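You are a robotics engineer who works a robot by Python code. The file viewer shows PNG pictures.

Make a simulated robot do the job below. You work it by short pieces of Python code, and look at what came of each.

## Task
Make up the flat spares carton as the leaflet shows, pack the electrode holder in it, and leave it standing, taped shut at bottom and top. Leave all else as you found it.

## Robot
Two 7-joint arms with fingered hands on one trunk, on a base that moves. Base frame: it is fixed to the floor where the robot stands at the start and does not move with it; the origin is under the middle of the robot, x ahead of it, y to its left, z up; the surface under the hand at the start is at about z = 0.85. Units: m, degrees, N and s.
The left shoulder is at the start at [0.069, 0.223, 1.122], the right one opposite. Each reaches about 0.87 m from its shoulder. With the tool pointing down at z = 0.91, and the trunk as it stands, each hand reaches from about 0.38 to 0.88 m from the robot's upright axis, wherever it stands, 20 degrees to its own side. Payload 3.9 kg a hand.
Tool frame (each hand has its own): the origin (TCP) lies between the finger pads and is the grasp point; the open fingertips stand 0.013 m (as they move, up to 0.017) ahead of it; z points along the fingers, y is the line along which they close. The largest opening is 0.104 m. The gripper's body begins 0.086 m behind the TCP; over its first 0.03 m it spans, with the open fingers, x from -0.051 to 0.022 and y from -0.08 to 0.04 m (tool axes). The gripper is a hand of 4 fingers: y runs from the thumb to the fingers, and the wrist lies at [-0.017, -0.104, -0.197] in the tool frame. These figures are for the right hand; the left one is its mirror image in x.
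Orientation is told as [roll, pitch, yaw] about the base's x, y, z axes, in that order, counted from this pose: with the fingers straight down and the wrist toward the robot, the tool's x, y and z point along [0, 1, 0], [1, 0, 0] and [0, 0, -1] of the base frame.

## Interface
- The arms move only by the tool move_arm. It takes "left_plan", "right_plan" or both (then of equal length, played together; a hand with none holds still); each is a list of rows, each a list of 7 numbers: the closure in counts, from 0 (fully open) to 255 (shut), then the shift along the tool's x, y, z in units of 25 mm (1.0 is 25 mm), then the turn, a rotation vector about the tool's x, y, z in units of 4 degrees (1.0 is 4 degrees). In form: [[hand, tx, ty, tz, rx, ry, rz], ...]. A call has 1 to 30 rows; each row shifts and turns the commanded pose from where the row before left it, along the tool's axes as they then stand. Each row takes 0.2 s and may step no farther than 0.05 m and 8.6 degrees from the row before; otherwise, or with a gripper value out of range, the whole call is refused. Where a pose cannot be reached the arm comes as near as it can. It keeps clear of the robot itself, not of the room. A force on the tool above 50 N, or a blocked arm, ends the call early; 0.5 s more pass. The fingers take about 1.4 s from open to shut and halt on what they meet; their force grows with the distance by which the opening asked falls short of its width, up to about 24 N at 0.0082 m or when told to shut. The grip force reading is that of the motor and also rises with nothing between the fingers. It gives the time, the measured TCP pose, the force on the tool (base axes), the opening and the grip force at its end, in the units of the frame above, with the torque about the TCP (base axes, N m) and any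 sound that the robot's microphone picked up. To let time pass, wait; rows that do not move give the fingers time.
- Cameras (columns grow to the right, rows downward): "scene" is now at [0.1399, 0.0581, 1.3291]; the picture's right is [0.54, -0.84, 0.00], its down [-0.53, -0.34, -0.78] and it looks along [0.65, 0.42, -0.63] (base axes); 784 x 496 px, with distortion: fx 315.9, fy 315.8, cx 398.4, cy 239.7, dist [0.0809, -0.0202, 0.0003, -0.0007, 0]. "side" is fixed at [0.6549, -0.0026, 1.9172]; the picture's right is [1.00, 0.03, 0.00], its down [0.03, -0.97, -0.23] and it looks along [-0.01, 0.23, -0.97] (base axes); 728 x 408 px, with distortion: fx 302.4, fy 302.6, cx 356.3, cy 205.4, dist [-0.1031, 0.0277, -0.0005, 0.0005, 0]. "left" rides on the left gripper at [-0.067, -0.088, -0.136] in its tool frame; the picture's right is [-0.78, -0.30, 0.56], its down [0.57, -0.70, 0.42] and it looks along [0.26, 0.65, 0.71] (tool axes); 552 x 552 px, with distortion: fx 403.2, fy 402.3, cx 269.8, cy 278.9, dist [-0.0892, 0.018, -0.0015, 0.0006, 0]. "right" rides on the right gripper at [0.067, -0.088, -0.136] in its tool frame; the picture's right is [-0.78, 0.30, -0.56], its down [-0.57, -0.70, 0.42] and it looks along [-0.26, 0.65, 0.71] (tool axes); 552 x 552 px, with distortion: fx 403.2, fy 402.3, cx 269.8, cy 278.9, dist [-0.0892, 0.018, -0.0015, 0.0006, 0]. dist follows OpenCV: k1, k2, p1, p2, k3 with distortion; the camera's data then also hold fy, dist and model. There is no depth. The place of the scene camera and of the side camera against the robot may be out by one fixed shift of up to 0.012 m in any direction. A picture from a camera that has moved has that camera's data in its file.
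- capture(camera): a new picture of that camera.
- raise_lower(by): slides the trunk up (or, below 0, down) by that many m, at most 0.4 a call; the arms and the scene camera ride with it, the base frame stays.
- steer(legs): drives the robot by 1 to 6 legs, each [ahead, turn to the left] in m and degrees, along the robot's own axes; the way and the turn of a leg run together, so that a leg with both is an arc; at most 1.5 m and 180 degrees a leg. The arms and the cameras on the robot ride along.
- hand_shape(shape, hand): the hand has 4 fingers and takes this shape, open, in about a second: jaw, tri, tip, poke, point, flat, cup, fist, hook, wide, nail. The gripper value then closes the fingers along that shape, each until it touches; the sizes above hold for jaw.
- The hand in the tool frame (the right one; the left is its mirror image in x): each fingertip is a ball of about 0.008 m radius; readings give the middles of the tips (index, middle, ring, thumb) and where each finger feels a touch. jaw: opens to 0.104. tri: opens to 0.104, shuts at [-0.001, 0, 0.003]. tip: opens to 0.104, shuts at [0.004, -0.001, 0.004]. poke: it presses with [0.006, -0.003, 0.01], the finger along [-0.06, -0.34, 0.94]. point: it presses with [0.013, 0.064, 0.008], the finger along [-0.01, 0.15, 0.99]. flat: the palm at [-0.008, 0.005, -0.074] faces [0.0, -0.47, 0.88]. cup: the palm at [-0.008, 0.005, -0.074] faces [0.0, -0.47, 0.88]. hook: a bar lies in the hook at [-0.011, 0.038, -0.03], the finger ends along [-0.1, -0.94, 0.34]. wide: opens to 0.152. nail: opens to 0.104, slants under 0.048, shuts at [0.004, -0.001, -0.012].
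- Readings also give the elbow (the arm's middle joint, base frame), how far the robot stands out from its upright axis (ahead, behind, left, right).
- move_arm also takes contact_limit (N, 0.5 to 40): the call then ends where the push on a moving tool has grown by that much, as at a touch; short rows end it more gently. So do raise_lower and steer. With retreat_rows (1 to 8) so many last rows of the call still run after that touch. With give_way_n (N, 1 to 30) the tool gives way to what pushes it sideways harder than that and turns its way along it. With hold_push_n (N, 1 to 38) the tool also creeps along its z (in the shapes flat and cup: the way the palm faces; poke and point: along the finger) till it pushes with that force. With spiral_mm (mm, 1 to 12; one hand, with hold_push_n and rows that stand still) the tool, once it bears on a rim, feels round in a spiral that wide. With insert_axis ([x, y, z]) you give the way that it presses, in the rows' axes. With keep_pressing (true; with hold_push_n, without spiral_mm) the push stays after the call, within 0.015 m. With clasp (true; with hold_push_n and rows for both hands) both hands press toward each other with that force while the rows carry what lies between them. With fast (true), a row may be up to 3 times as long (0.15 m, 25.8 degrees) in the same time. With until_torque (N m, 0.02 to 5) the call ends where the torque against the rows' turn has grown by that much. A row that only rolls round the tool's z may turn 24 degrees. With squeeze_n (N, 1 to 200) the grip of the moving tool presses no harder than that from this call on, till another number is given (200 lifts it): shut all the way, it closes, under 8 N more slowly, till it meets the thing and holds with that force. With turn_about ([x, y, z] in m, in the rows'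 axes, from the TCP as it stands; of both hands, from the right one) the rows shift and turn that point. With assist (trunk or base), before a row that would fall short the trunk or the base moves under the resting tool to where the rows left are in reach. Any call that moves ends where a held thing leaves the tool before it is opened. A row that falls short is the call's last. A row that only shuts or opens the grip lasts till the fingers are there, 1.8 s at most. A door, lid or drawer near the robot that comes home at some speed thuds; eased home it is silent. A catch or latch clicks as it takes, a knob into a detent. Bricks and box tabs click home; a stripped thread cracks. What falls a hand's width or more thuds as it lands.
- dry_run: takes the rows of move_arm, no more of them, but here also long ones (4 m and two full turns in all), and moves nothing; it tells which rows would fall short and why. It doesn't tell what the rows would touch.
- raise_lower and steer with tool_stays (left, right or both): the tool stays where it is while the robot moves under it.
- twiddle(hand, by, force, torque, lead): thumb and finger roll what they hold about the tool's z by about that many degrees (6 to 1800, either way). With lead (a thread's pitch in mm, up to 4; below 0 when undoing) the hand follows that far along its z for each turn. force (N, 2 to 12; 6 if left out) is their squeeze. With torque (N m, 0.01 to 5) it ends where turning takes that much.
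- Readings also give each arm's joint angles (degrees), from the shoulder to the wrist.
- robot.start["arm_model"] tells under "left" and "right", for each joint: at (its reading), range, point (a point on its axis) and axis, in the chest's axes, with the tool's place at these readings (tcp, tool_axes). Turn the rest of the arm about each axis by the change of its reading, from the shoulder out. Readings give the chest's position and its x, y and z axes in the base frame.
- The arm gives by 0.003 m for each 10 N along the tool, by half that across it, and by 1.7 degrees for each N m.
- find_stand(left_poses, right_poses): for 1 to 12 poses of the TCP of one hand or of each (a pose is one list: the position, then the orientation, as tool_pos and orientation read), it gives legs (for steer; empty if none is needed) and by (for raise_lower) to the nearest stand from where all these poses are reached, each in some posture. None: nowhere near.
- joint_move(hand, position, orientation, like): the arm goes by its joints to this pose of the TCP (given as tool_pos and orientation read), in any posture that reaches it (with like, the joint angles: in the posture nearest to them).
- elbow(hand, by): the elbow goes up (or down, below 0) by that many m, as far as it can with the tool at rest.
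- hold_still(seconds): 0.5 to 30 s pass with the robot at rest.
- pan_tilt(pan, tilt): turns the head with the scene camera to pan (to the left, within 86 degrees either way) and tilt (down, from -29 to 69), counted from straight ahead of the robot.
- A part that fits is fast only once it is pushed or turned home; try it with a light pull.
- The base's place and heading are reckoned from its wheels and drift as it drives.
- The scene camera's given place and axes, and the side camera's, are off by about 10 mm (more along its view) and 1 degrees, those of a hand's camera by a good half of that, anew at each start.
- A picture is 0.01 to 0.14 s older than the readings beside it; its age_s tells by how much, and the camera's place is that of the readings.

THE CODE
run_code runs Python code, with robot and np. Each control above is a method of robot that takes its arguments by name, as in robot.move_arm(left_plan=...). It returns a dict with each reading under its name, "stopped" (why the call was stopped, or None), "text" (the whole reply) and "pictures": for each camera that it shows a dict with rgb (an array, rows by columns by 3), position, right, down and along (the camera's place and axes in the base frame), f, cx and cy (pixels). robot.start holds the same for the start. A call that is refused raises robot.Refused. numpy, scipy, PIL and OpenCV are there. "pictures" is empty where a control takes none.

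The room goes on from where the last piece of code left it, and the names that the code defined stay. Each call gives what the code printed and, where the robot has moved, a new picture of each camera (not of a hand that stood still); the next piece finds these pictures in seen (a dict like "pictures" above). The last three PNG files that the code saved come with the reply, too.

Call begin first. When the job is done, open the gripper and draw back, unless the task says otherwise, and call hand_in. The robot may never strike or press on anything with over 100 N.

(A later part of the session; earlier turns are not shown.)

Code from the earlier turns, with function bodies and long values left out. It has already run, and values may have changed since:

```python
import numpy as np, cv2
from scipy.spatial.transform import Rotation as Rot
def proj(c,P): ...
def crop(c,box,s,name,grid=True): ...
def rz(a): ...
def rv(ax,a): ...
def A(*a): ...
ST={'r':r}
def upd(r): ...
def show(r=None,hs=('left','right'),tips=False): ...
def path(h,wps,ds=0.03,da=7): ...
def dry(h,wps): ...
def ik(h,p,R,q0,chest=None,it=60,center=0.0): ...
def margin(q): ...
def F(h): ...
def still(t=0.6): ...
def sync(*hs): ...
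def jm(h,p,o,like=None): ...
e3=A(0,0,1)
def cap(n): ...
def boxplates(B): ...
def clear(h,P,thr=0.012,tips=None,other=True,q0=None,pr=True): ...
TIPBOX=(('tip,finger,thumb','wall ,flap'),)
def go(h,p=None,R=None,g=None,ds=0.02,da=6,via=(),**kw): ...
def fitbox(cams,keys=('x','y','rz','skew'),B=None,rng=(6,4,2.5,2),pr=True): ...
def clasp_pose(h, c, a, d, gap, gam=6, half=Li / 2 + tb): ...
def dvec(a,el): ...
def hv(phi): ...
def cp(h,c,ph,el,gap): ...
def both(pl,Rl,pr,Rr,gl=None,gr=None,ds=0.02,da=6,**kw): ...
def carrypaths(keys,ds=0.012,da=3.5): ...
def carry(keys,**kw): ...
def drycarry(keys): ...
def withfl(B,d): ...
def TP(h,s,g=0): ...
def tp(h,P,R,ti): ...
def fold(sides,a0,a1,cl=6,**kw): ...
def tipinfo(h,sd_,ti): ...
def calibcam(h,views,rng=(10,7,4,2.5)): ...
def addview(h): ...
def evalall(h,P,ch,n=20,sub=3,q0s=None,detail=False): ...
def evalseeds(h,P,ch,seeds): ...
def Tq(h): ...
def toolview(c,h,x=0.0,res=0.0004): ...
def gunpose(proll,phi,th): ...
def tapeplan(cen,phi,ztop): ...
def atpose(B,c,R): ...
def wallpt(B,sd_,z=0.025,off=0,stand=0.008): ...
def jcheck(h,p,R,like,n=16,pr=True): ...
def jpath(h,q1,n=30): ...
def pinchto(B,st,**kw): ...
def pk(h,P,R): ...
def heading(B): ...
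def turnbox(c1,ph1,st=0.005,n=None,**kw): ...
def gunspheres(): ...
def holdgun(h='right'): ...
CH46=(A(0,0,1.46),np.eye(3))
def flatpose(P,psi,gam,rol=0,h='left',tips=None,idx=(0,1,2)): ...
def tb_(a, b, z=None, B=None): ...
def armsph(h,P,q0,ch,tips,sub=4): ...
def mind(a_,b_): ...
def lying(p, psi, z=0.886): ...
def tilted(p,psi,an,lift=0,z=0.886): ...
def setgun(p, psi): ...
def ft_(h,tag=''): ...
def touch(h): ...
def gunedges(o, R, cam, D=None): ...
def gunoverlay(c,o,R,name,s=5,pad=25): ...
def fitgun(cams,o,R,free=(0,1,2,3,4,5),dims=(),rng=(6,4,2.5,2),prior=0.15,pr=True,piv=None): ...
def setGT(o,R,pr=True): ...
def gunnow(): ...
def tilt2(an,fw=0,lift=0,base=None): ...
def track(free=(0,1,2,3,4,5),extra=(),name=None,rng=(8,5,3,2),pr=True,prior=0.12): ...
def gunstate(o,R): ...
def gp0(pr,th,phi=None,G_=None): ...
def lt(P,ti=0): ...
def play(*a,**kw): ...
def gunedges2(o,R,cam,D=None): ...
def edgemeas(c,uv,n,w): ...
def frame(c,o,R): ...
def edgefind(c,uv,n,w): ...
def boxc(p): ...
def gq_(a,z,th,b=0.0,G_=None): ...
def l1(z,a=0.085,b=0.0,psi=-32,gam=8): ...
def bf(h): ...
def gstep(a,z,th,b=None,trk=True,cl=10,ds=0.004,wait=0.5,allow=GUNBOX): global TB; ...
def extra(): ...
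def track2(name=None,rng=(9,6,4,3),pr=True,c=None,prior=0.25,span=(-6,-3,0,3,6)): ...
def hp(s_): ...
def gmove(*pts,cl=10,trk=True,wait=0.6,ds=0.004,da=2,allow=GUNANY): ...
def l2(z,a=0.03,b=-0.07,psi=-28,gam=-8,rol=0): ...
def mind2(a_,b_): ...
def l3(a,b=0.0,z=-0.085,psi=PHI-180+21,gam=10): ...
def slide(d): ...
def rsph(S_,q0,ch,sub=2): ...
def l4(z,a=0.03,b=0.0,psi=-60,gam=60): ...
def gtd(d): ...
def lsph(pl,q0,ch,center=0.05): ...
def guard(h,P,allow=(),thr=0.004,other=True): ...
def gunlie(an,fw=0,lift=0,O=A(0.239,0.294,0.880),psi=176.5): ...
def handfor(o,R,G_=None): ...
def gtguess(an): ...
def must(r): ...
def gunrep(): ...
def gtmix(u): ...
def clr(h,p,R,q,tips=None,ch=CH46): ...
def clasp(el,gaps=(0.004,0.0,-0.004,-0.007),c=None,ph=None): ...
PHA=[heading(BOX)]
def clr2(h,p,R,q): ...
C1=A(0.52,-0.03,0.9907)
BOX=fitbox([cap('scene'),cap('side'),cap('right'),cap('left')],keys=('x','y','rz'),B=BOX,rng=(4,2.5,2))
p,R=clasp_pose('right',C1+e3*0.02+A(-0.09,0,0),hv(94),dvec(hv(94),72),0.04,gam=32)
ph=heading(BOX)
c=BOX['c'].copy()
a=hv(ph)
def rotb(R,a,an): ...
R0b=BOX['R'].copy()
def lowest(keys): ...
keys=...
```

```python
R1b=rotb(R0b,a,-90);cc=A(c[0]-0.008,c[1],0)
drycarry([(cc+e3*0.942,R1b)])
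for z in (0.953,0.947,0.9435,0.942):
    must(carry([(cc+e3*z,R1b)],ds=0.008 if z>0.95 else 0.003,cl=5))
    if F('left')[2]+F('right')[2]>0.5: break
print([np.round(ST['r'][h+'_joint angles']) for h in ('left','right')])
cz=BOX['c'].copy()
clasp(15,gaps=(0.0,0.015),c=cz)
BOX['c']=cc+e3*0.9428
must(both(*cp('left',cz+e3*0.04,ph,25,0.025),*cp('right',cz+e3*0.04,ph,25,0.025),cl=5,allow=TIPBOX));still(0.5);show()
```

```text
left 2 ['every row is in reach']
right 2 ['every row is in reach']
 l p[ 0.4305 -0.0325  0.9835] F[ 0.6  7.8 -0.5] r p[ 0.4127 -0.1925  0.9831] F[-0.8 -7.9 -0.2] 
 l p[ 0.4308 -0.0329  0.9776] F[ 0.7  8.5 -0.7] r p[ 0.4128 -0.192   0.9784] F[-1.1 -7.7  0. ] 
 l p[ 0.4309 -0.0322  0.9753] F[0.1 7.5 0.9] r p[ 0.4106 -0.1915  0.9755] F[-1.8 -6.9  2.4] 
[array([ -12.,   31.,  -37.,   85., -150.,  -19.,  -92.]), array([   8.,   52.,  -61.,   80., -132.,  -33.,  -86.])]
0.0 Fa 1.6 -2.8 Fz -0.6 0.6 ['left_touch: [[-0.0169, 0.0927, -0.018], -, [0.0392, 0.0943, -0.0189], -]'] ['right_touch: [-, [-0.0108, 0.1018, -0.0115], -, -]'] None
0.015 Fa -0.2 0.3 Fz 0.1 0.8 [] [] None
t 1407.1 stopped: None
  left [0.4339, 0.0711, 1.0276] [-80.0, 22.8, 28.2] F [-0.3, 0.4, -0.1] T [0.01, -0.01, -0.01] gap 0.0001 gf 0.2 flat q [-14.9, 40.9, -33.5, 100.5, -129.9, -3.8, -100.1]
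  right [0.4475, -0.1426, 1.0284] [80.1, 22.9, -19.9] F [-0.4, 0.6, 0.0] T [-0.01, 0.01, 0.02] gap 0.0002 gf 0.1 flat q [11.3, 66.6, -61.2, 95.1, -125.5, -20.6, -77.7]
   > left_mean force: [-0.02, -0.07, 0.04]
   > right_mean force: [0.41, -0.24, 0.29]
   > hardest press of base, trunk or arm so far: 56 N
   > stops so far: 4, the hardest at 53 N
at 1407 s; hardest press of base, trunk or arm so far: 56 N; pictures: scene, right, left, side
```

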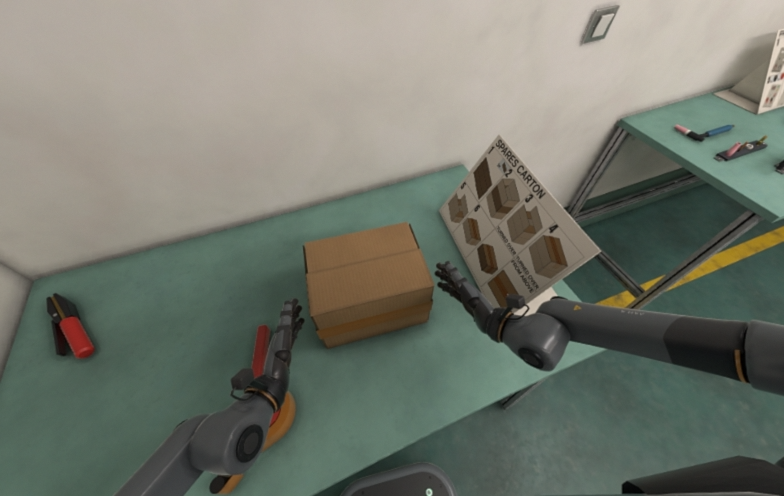

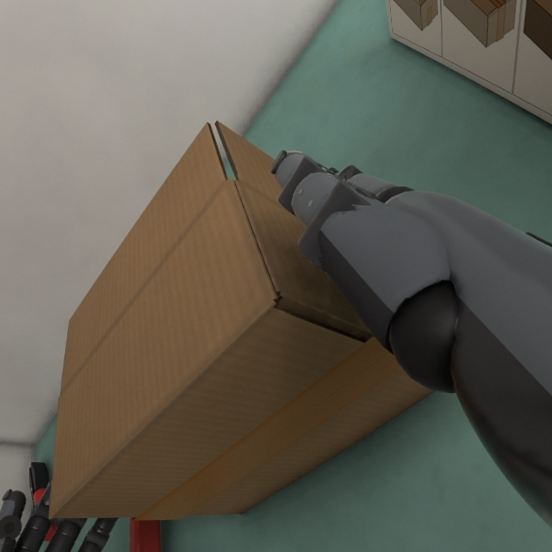

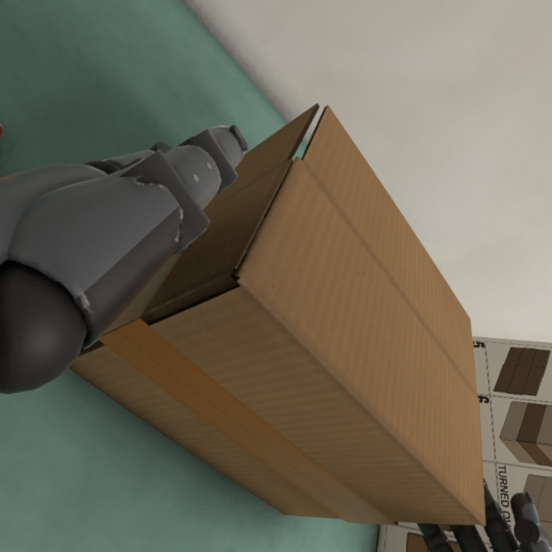

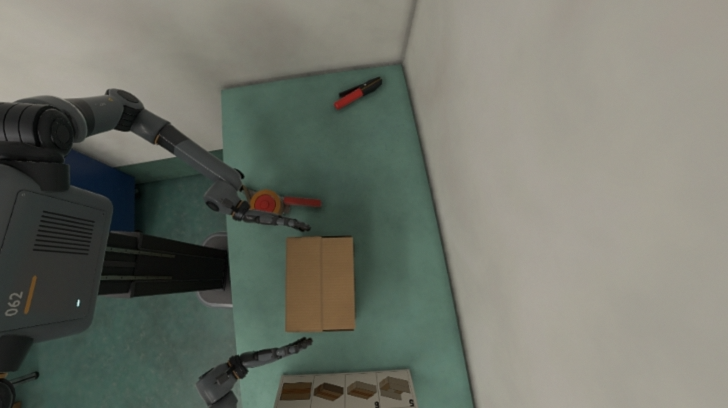

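```python
BOX=fitbox([cap('scene'),cap('side'),cap('right'),cap('left')],keys=('x','y','rz'),B=BOX,rng=(4,2.5,2))
ph=heading(BOX);PHA[0]=ph;c=BOX['c'].copy();a=hv(ph);f=np.cross(a,e3);cg=c+f*0.018;print(c,ph)
for el,dz in ((45,0.06),(70,0.06),(90,0.04),(105,0.01)):
    must(both(*cp('left',cg+e3*dz,ph,el,0.025),*cp('right',cg+e3*dz,ph,el,0.025),cl=5,allow=TIPBOX))
    print(el,[np.round(ST['r'][h+'_joint angles']) for h in ('left','right')])
still(0.5);show()
```

```text
box c [ 0.4987 -0.1208  0.9428] skew 0.4 a [0.117 0.993 0.   ] c [-0.993  0.117 -0.   ] n [166, 177, 102, 91] med 0.47 {}
[ 0.5123 -0.0297  0.9428] 93.56539629550876
45 [array([ -14.,   30.,  -16.,  110., -132.,   37.,  -92.]), array([  44.,   77.,  -85.,  104., -121.,   -3.,  -51.])]
70 [array([   3.,   29.,  -13.,  102., -128.,   69.,  -77.]), array([ 105.,   50., -147.,   96., -136.,  -19.,   19.])]
90 [array([  17.,   26.,  -14.,   83., -121.,   84.,  -73.]), array([ 102.,   38., -147.,   80., -162.,  -37.,   61.])]
STOP: None ['right hand out of reach, approached as far as the arm can: row 3 (row 3: joint 3, 5 at its end (1 is at the shoulder); short by 0.013 m and 5.0 degrees)']
Traceback (most recent call last):
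  File "code201", line 5, in <module>
    must(both(*cp('left',cg+e3*dz,ph,el,0.025),*cp('right',cg+e3*dz,ph,el,0.025),cl=5,allow=TIPBOX))
         ~~~~^^^^^^^^^^^^^^^^^^^^^^^^^^^^^^^^^^^^^^^^^^^^^^^^^^^^^^^^^^^^^^^^^^^^^^^^^^^^^^^^^^^^^^
  File "code48", line 20, in both
    return run2(interp(*T['left'],n),interp(*T['right'],n),gl,gr,**kw)
  File "code48", line 14, in run2
    r=play(PL,PR,gl,gr,**kw);chk('left',*PL[-1]);chk('right',*PR[-1]);return r
  File "code127", line 6, in play
    if r['stopped'] and ('blocked' in r['stopped'] or r['stopped']=='reach'): raise Unsafe('stopped: '+r['stopped'])
                                                                              ^^^^^^^^^^^^^^^^^^^^^^^^^^^^^^^^^^^^^^
Unsafe: stopped: reach
at 1418 s; hardest press of base, trunk or arm so far: 56 N; pictures: scene, right, left, side
```

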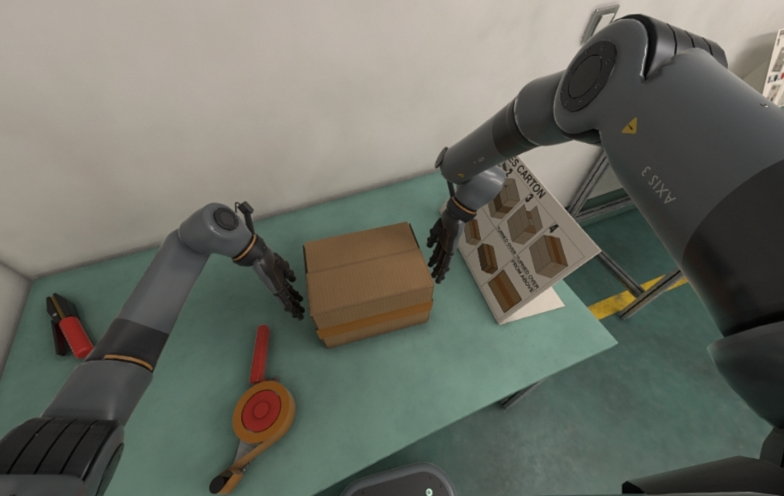

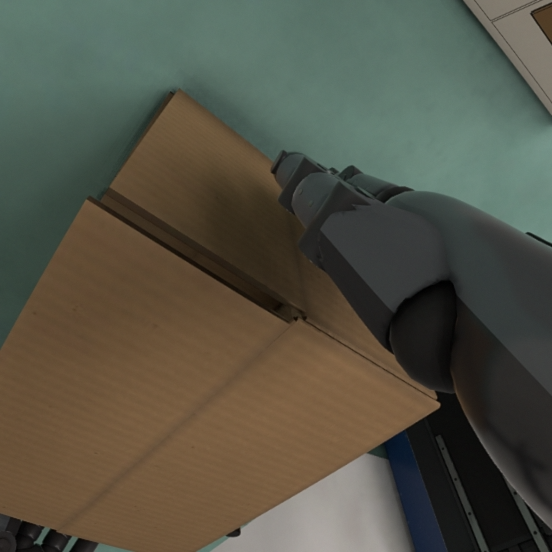

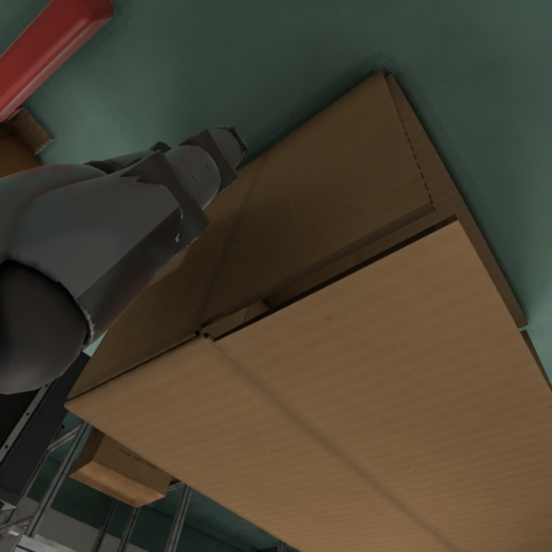

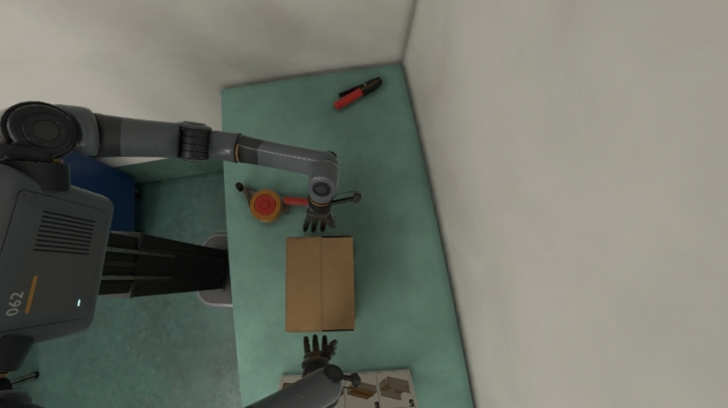

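```python
still(0.5);sync();show()
must(go('right',*cp('right',cg+e3*0.08,ph,85,0.035),cl=5,allow=TIPBOX))
must(go('right',*cp('right',cg+e3*0.26,ph,80,0.05),cl=5));print(np.round(ST['r']['right_joint angles']))
p,R=cp('right',cg+e3*0.26,ph,85,0.05)
q1,m=jcheck('right',p,R,[45,60,-50,80,-80,70,-80])
```

```text
t 1418.7 stopped: None
  left [0.557, 0.0798, 1.0304] [34.7, 63.6, 125.5] F [-0.5, 0.9, 0.3] T [-0.01, 0.04, 0.01] gap 0.0001 gf 0.0 flat q [28.4, 21.8, -13.9, 59.3, -119.4, 90.9, -75.8]
  right [0.5646, -0.1317, 1.042] [-25.3, 67.2, -109.7] F [-0.5, 0.2, -0.2] T [-0.02, -0.02, 0.01] gap 0.0002 gf 0.1 flat q [94.1, 30.9, -146.6, 63.1, -164.1, -51.6, 70.1]
   > left_mean force: [-0.1, -0.14, -0.08]
   > right_mean force: [0.26, 0.16, -0.05]
   > hardest press of base, trunk or arm so far: 56 N
   > stops so far: 4, the hardest at 53 N
STOP: None ['right hand out of reach, approached as far as the arm can: row 4 (row 4: joint 3, 5 at its end (1 is at the shoulder); short by 0.019 m and 4.0 degrees)']
Traceback (most recent call last):
  File "code202", line 3, in <module>
    must(go('right',*cp('right',cg+e3*0.08,ph,85,0.035),cl=5,allow=TIPBOX))
         ~~^^^^^^^^^^^^^^^^^^^^^^^^^^^^^^^^^^^^^^^^^^^^^^^^^^^^^^^^^^^^^^^
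  File "code40", line 25, in go
    return run(h,path(h,list(via)+[(p,R)],ds,da),g,**kw)
  File "code40", line 22, in run
    r=play(P,None,g,None,**kw) if h=='left' else play(None,P,None,g,**kw)
                                                 ~~~~^^^^^^^^^^^^^^^^^^^^
  File "code127", line 6, in play
    if r['stopped'] and ('blocked' in r['stopped'] or r['stopped']=='reach'): raise Unsafe('stopped: '+r['stopped'])
                                                                              ^^^^^^^^^^^^^^^^^^^^^^^^^^^^^^^^^^^^^^
Unsafe: stopped: reach
at 1422 s; hardest press of base, trunk or arm so far: 56 N; pictures: scene, right, side
```

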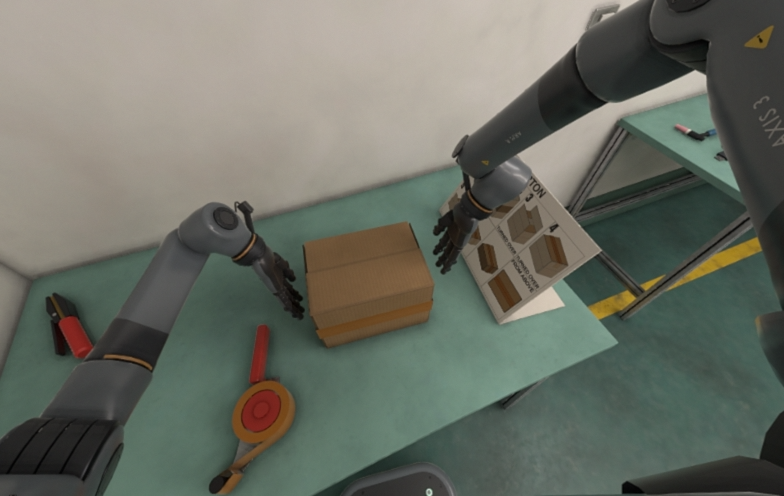

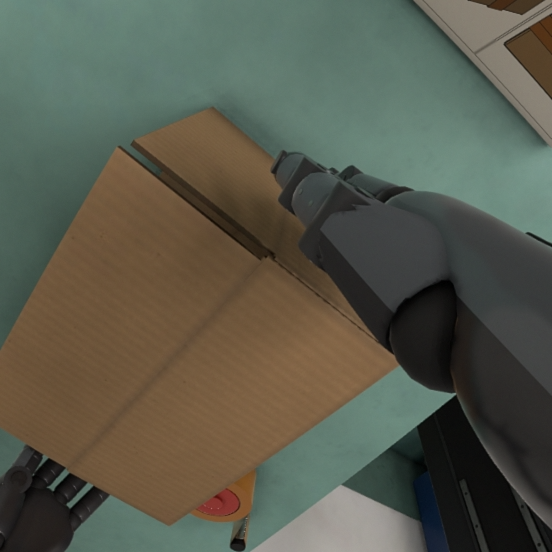

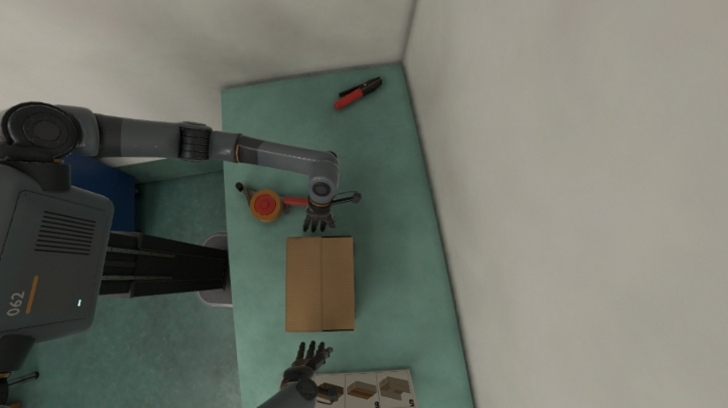

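```python
still(0.5);sync();show(hs=('right',))
for el,dz in ((70,0.09),(60,0.1),(45,0.12)):
    print(el,dry('right',[cp('right',cg+e3*dz,ph,el,0.035)]).split('\n')[:2])
```

```text
t 1422.3 stopped: None
  right [0.5478, -0.1411, 1.09] [4.9, 68.6, -82.0] F [-0.3, 0.5, 0.0] T [-0.01, -0.01, 0.03] gap 0.0002 gf 0.2 flat q [105.5, 42.0, -147.1, 84.5, -163.4, -35.9, 61.1]
   > left_mean force: [0.32, -0.33, -0.29]
   > right_mean force: [-0.16, -0.25, 0.04]
   > hardest press of base, trunk or arm so far: 56 N
   > stops so far: 4, the hardest at 53 N
70 ['every row is in reach', 'right fingertips at the last pose, as now bent (base frame): [[0.566, -0.204, 1.046], [0.543, -0.204, 1.026], [0.514, -0.206, 1.025], [0.575, -0.21, 1.097]]']
60 ['every row is in reach', 'right fingertips at the last pose, as now bent (base frame): [[0.564, -0.204, 1.06], [0.544, -0.204, 1.037], [0.516, -0.206, 1.031], [0.563, -0.21, 1.112]]']
45 ['every row is in reach', 'right fingertips at the last pose, as now bent (base frame): [[0.558, -0.204, 1.085], [0.546, -0.204, 1.058], [0.52, -0.206, 1.045], [0.544, -0.212, 1.135]]']
at 1422 s; hardest press of base, trunk or arm so far: 56 N; pictures: scene, side
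```

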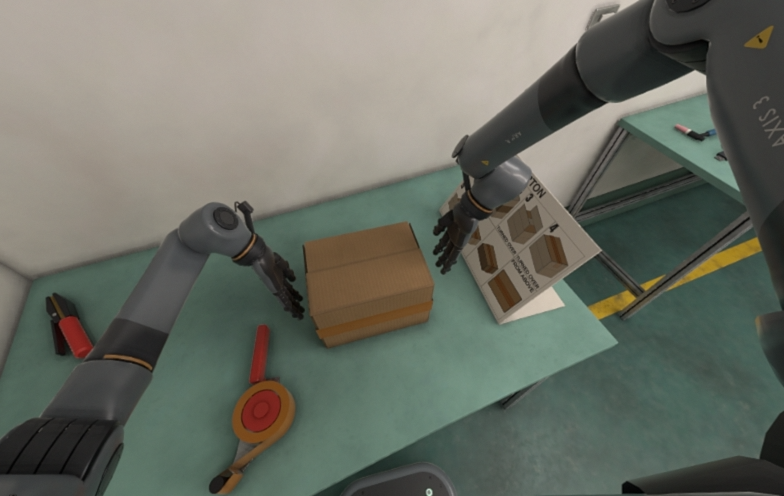

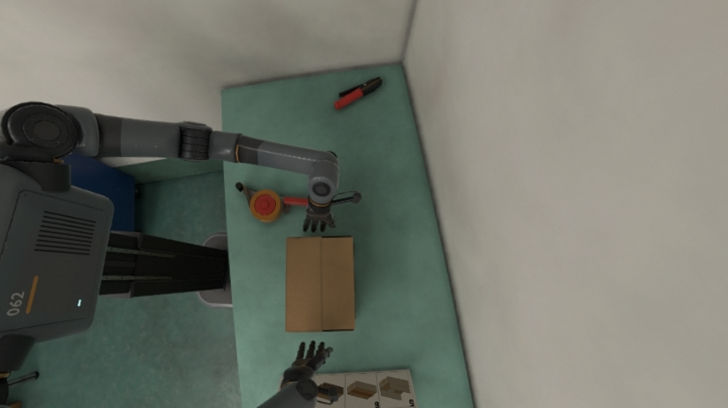

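```python
must(go('right',*cp('right',cg+e3*0.1,ph,60,0.035),cl=5));print(np.round(ST['r']['right_joint angles']))
must(go('right',*cp('right',cg+e3*0.14,ph,42,0.035),cl=5));print(np.round(ST['r']['right_joint angles']))
t=dry('right',[cp('right',cg+e3*0.24,ph,42,0.035)]).split('\n')[0];print(t)
if 'every' in t: must(go('right',*cp('right',cg+e3*0.24,ph,42,0.035),cl=5));print(np.round(ST['r']['right_joint angles']))
p,R=cp('right',cg+e3*0.24,ph,70,0.04)
q1,m=jcheck('right',p,R,[35,65,-45,95,-85,55,-80])
```

```text
[ 101.   69. -136.  108. -147.   -7.   12.]
[  52.   89.  -83.  119. -146.    3.  -20.]
every row is in reach
[ 118.   94. -142.  126. -136.   -1.  -16.]
jcheck right q1 [ 31.  81. -36. 107. -74.  56. -77.] m37 e0.0000 {}
at 1432 s; hardest press of base, trunk or arm so far: 56 N; pictures: scene, right, side
```

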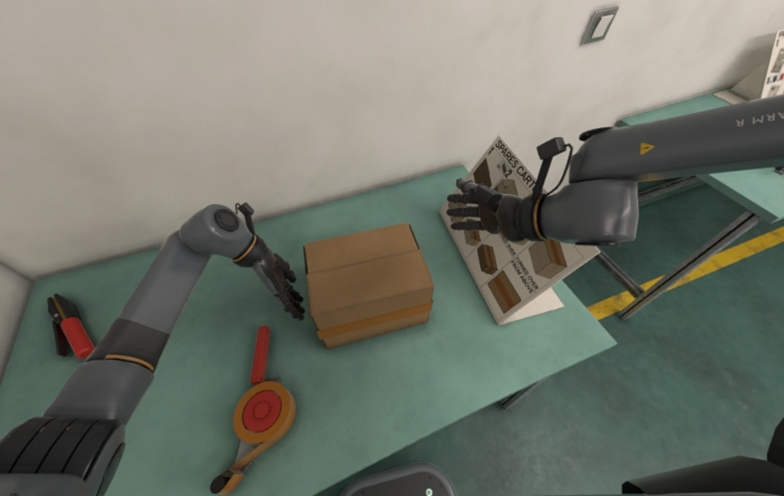

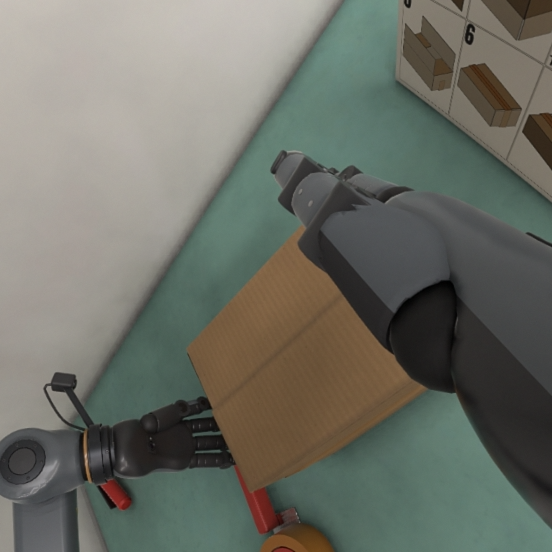

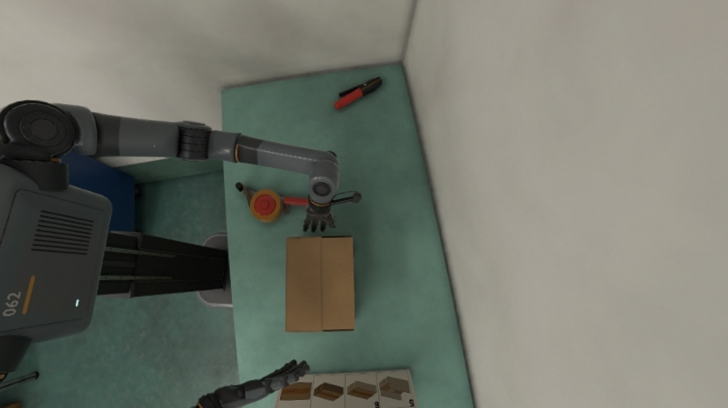

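```python
must(jm('right',p,R,q1));print(np.round(ST['r']['right_joint angles']))
cg=c+f*0.010
must(go('right',*cp('right',cg+e3*0.08,ph,85,0.03),cl=5));print(np.round(ST['r']['right_joint angles']))
print(ST['r']['left_elbow'])
upd(robot.elbow(hand='left',by=0.10));sync('left');print(np.round(ST['r']['left_joint angles']),ST['r']['left_elbow'])
for cx,cy,ph_ in ((0.52,-0.03,94),(0.56,-0.05,96),(0.60,-0.045,101),(0.58,-0.06,100)):
    for el in (15,20):
        o=[]
        for h,q0 in (('left',[-5,32,-45,82,-130,-25,-105]),('right',[8,52,-61,80,-132,-33,-86])):
            p,R=cp(h,A(cx,cy,0.919),ph_,el,0.0)
            q,e,_=ik(h,p,R,np.array(q0,float),CH46,it=60,center=0.2);o.append((int(margin(q)),round(e,3),clr2(h,p,R,q)))
        print(cx,cy,el,o)
```

```text
[ 31.  81. -36. 107. -74.  56. -77.]
[ 33.  62. -49.  85. -80.  61. -82.]
[0.2473, 0.3073, 1.2322]
[ 48.  44. -69.  60. -68.  65. -74.] [0.2939, 0.3753, 1.3281]
0.52 -0.03 15 [(54, np.float64(0.0), {'gun roll': (0.004, 'wrist'), 'gun nose': (0.019, 'wrist')}), (50, np.float64(0.0), {})]
0.52 -0.03 20 [(56, np.float64(0.0), {'gun roll': (0.021, 'wrist')}), (51, np.float64(0.0), {})]
0.56 -0.05 15 [(56, np.float64(0.0), {'gun roll': (-0.0, 'wrist')}), (48, np.float64(0.0), {})]
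0.56 -0.05 20 [(57, np.float64(0.0), {'gun roll': (0.018, 'wrist')}), (48, np.float64(0.0), {})]
0.6 -0.045 15 [(51, np.float64(0.0), {'gun roll': (-0.002, 'wrist')}), (44, np.float64(0.0), {'leaflet': (0.014, 'wrist')})]
0.6 -0.045 20 [(51, np.float64(0.0), {'gun roll': (0.016, 'wrist')}), (44, np.float64(0.0), {'leaflet': (0.025, 'wrist')})]
0.58 -0.06 15 [(50, np.float64(0.0), {'gun roll': (0.001, 'wrist')}), (45, np.float64(0.0), {'leaflet': (0.005, 'wrist')})]
0.58 -0.06 20 [(51, np.float64(0.0), {'gun roll': (0.018, 'wrist')}), (44, np.float64(0.0), {'leaflet': (0.015, 'wrist')})]
at 1444 s; hardest press of base, trunk or arm so far: 56 N; pictures: scene, right, side
```

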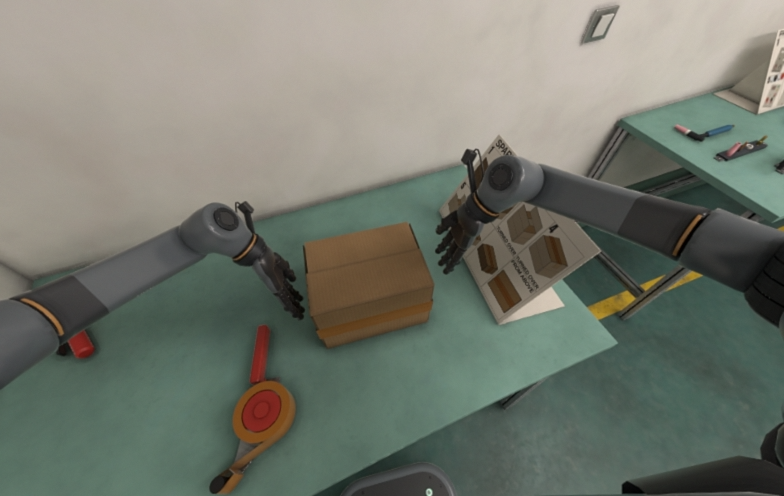

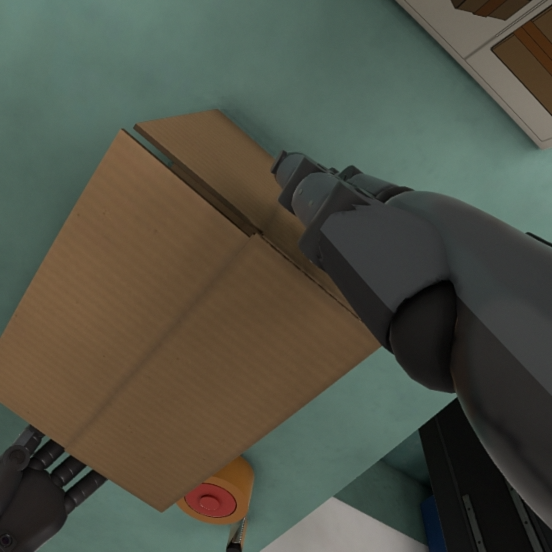

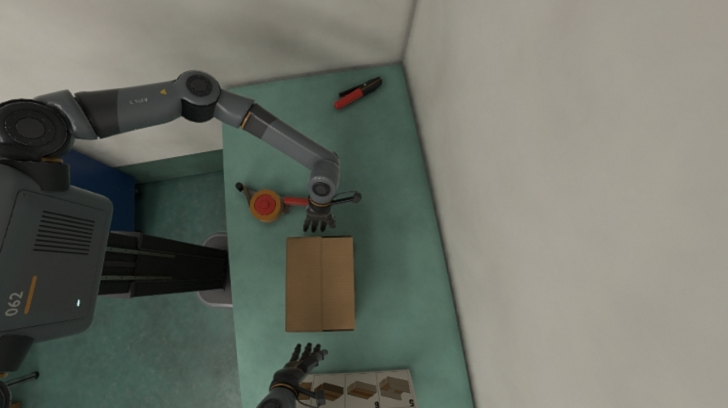

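```python
for h in ('left','right'): print(dry(h,[cp(h,cg+e3*0.02,ph,100,0.02),cp(h,cg,ph,110,0.012),cp(h,cg,ph,110,-0.007)]).split('\n')[0])
must(both(*cp('left',cg+e3*0.02,ph,100,0.02),*cp('right',cg+e3*0.02,ph,100,0.02),cl=5,allow=TIPBOX))
must(both(*cp('left',cg,ph,110,0.012),*cp('right',cg,ph,110,0.012),cl=5,allow=TIPBOX,ds=.01,da=4));show()
clasp(110,c=cg)
R0b=BOX['R'].copy();R2b=rotb(R0b,a,-90);print(np.round(R2b,2))
C2=A(0.555,-0.04,0.9094);R2c=rz(2.5)@R2b
keys=[(c+e3*0.04,R0b),(c+e3*0.07,rotb(R0b,a,-30)),(c+A(0.02,0,0.07),rotb(R0b,a,-60)),(C2+e3*0.05,R2c),(C2,R2c)]
print(lowest(keys));drycarry(keys)
```

```text
every row is in reach
every row is in reach
t 1448.7 stopped: None
  left [0.5563, 0.0715, 1.0181] [44.4, 60.5, 133.9] F [-0.3, -0.2, -0.5] T [-0.01, 0.02, -0.02] gap 0.0001 gf 0.2 flat q [49.2, 38.7, -70.0, 50.9, -65.9, 70.4, -75.7]
  right [0.5675, -0.1205, 1.0165] [-44.2, 60.7, -126.6] F [0.0, 0.2, 0.0] T [0.0, 0.02, -0.01] gap 0.0002 gf 0.0 flat q [48.6, 34.3, -59.4, 36.6, -75.1, 82.7, -89.7]
   > left joints allow a turn about the tool's z of: [90.0, -30.0]
   > right joints allow a turn about the tool's z of: [10.0, -80.0]
   > hardest press of base, trunk or arm so far: 56 N
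   > stops so far: 4, the hardest at 53 N
0.004 Fa 0.1 0.2 Fz -0.0 0.5 [] [] None
0.0 Fa 0.2 0.3 Fz 0.0 -0.3 [] [] None
-0.004 Fa 1.7 -1.0 Fz 0.1 -0.5 ['left_touch: [[-0.0168, 0.093, -0.0185], [0.011, 0.1043, -0.014], [0.0394, 0.0943, -0.0183], -]'] ['right_touch: [[0.0165, 0.0931, -0.0194], [-0.0107, 0.1038, -0.014], [-0.0388, 0.0952, -0.0169], -]'] None
-0.007 Fa 3.5 -4.0 Fz 0.6 0.0 ['left_touch: [[-0.0172, 0.093, -0.0188], [0.0111, 0.104, -0.0151], [0.0388, 0.0948, -0.0195], -]'] ['right_touch: [[0.0167, 0.0927, -0.0186], [-0.0113, 0.1043, -0.0139], [-0.0395, 0.0938, -0.0189], -]'] None
[[-0.06  1.   -0.  ]
 [ 1.    0.06 -0.  ]
 [-0.   -0.   -1.  ]]
[0.01  0.02  0.03  0.04  0.04  0.041 0.042 0.043 0.045 0.047 0.049 0.051 0.054 0.057 0.057 0.057 0.058 0.059 0.061 0.062 0.064 0.066 0.068 0.071 0.068 0.066
 0.064 0.063 0.061 0.06  0.059 0.058 0.057 0.056 0.056 0.046 0.036 0.026 0.016 0.006]
left 15 ['every row is in reach']
right 15 ['every row is in reach']
at 1454 s; hardest press of base, trunk or arm so far: 56 N; pictures: scene, right, left, side
```

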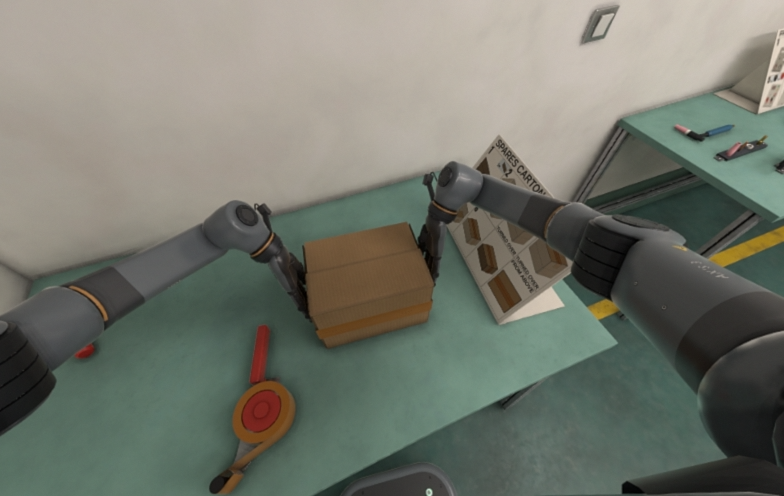

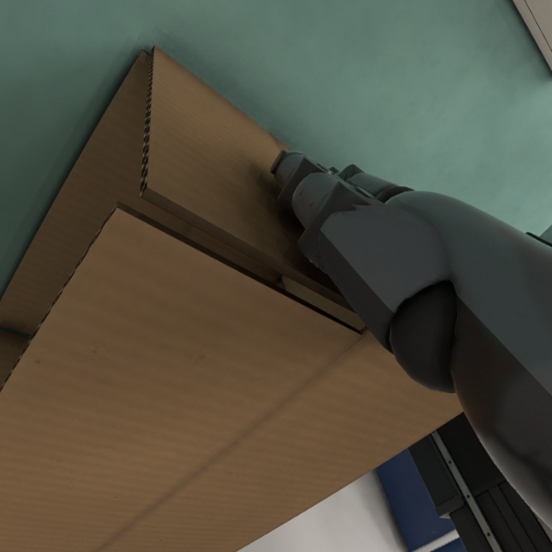

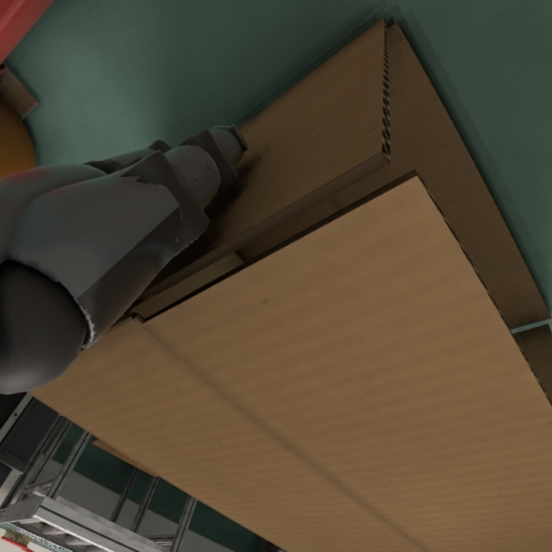

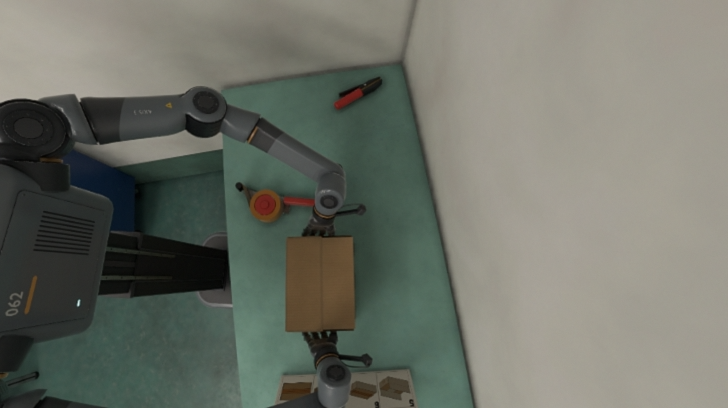

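```python
clasp(110,gaps=(-0.0095,),c=cg)
for k in keys[:4]:
    must(carry([k],cl=9));print([np.round(ST['r'][h+'_joint angles']) for h in ('left','right')],touch('left'),touch('right'))
```

```text
!! left err 0.0068 1.0
!! right err 0.0056 1.0
-0.0095 Fa 7.4 -6.6 Fz 0.2 -0.0 ['left_touch: [[-0.0154, 0.0934, -0.0182], [0.0107, 0.1027, -0.0139], [0.0392, 0.0935, -0.0176], -]'] ['right_touch: [[0.0167, 0.093, -0.0199], [-0.011, 0.1039, -0.0155], [-0.0399, 0.0946, -0.0191], -]'] None
!! left err 0.0071 1.3
 l p[ 0.5587 -0.0469  1.0558] F[ 0.5  7.5 -0.5] r p[ 0.5375 -0.205   1.0557] F[-0.4 -6.9 -0.9] 
[array([ 52.,  41., -70.,  58., -67.,  72., -69.]), array([ 50.,  38., -59.,  47., -76.,  84., -82.])] ['left_touch: [[-0.0161, 0.0934, -0.0183], [0.0108, 0.1032, -0.0135], [0.0393, 0.0938, -0.018], -]'] ['right_touch: [[0.0169, 0.0943, -0.0182], [-0.0109, 0.1047, -0.0147], [-0.0386, 0.0948, -0.0184], -]']
!! left err 0.0066 1.3
!! right err 0.0054 1.3
 l p[ 0.5148 -0.0411  1.1012] F[ 0.7  7.5 -0.8] r p[ 0.4954 -0.1995  1.0998] F[-0.7 -7.4 -0.7] 
[array([ 48.,  62., -70.,  98., -90.,  42., -54.]), array([ 33.,  62., -51.,  92., -86.,  54., -75.])] ['left_touch: [[-0.016, 0.0937, -0.0177], [0.0112, 0.1032, -0.0134], [0.0394, 0.0934, -0.0179], -]'] ['right_touch: [[0.017, 0.0932, -0.0188], [-0.0105, 0.1038, -0.0155], [-0.0381, 0.0947, -0.0177], -]']
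!! left err 0.0072 1.3
!! right err 0.0056 1.0
 l p[ 0.4896 -0.0407  1.0918] F[ 0.5  7.  -1.1] r p[ 0.4705 -0.1985  1.0916] F[-0.5 -7.3 -0.4] 
[array([  33.,   65.,  -62.,  115., -148.,   30.,  -22.]), array([  17.,   68.,  -48.,  105., -103.,   20.,  -81.])] ['left_touch: [[-0.0175, 0.0934, -0.0186], [0.0114, 0.1037, -0.0142], [0.0384, 0.0952, -0.0176], -]'] ['right_touch: [[0.0171, 0.0942, -0.0183], [-0.011, 0.1034, -0.0139], [-0.0383, 0.0942, -0.0177], -]']
Traceback (most recent call last):
  File "code50", line 15, in carry
    r=run2(P['left'],P['right'],allow=ANY,**kw)
  File "code48", line 5, in run2
    guard('left',PL,allow,other=False);guard('right',PR,allow,other=False)
                                       ~~~~~^^^^^^^^^^^^^^^^^^^^^^^^^^^^^^
  File "code173", line 6, in guard
    _guard2(h,P,tuple(allow)+ok,thr,other)
    ~~~~~~~^^^^^^^^^^^^^^^^^^^^^^^^^^^^^^^
  File "code127", line 14, in guard
    if q[1]<min(2,q20-0.5) and q[0]<30: raise Unsafe('upper arm nears the trunk '+str(np.round(q)))
                                        ^^^^^^^^^^^^^^^^^^^^^^^^^^^^^^^^^^^^^^^^^^^^^^^^^^^^^^^^^^^
Unsafe: upper arm nears the trunk [ -18.   -2.    8.   84. -103.   48. -172.]
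at 1465 s; hardest press of base, trunk or arm so far: 56 N; pictures: scene, right, left, side
```

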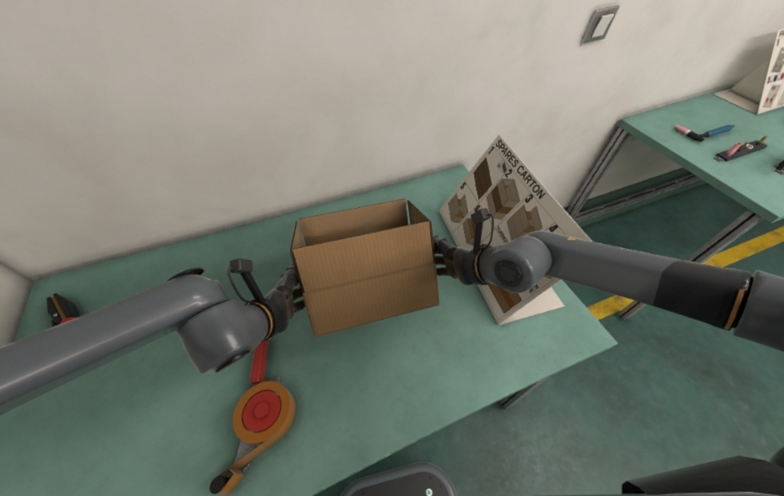

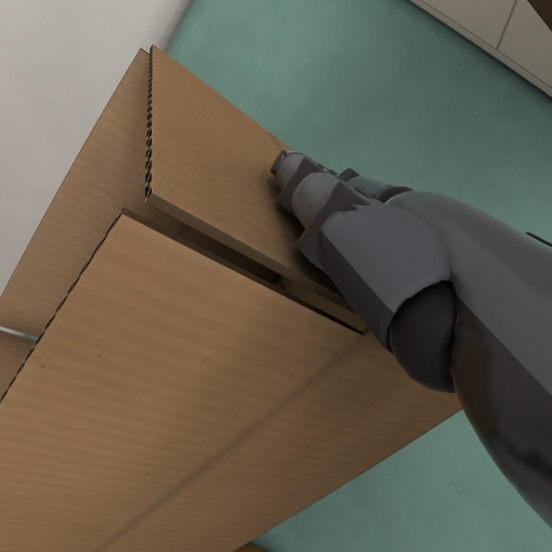

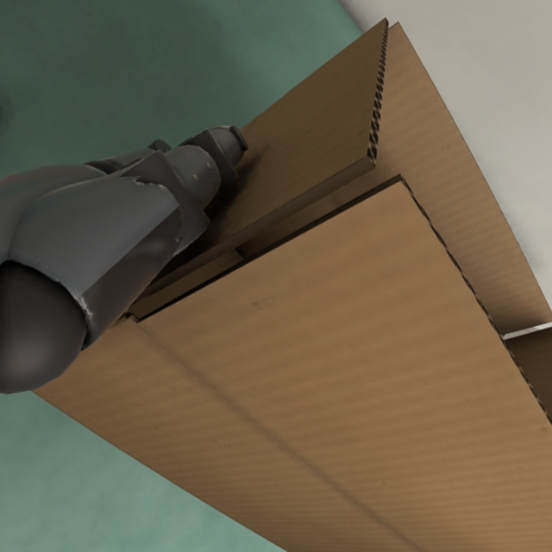

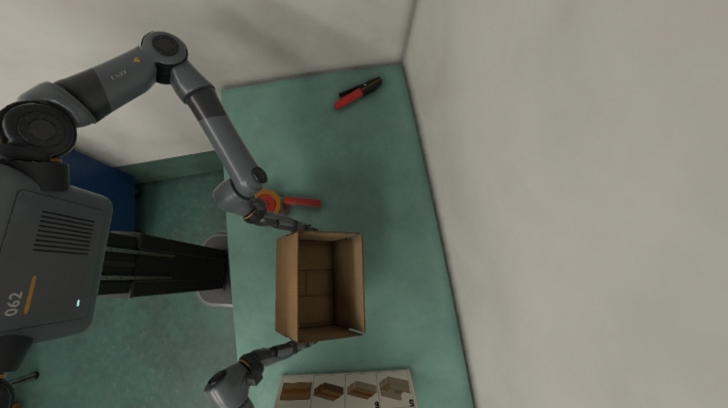

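```python
def cpt(P,an): 
    Rb=rotb(R0b,a,an);return (np.array(P)+Rb[:,2]*0.010,Rb)
ks=[cpt((0.52,-0.03,1.036),-65),cpt((0.519,-0.03,1.028),-71),cpt((0.518,-0.03,1.02),-77),cpt((0.517,-0.03,1.01),-83),cpt((0.516,-0.03,0.998),-90)]
drycarry(ks)
for k in ks:
    must(carry([k],cl=9));print([np.round(ST['r'][h+'_joint angles']) for h in ('left','right')])
```

```text
left 5 ['every row is in reach']
right 5 ['every row is in reach']
!! left err 0.0061 1.1
 l p[ 0.4665 -0.036   1.1014] F[ 0.6  7.  -0.4] r p[ 0.4467 -0.196   1.1014] F[-0.5 -6.5 -0.3] 
[array([  24.,   66.,  -56.,  122., -160.,   33.,  -18.]), array([  10.,   70.,  -44.,  110., -111.,   16.,  -76.])]
!! left err 0.0064 1.0
 l p[ 0.4589 -0.0359  1.089 ] F[ 0.7  6.  -0.1] r p[ 0.4379 -0.1954  1.0878] F[-0.5 -6.  -0.5] 
[array([   5.,   56.,  -41.,  121., -165.,   30.,  -34.]), array([   4.,   67.,  -41.,  110., -118.,   10.,  -78.])]
!! left err 0.0056 1.3
!! right err 0.0064 0.9
 l p[ 0.4524 -0.036   1.0741] F[0.7 7.2 0.2] r p[ 0.4323 -0.1937  1.072 ] F[-0.9 -6.9 -0.9] 
[array([  -8.,   45.,  -32.,  117., -165.,   23.,  -53.]), array([   2.,   65.,  -44.,  106., -119.,    1.,  -83.])]
!! left err 0.0072 1.2
!! right err 0.0057 1.0
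 l p[ 0.4453 -0.0335  1.0555] F[ 0.6  7.2 -0.7] r p[ 0.4247 -0.1924  1.056 ] F[-1.3 -7.4 -0.7] 
[array([ -14.,   38.,  -29.,  112., -166.,   14.,  -64.]), array([   2.,   63.,  -47.,  103., -123.,   -8.,  -85.])]
!! left err 0.0057 1.5
!! right err 0.0057 1.3
 l p[ 0.4385 -0.0337  1.0363] F[ 0.8  7.7 -0.8] r p[ 0.4175 -0.1913  1.0344] F[-0.9 -7.8 -1. ] 
[array([ -18.,   33.,  -28.,  105., -166.,    2.,  -74.]), array([   2.,   59.,  -50.,   96., -128.,  -18.,  -86.])]
at 1474 s; hardest press of base, trunk or arm so far: 56 N; pictures: scene, right, left, side
```

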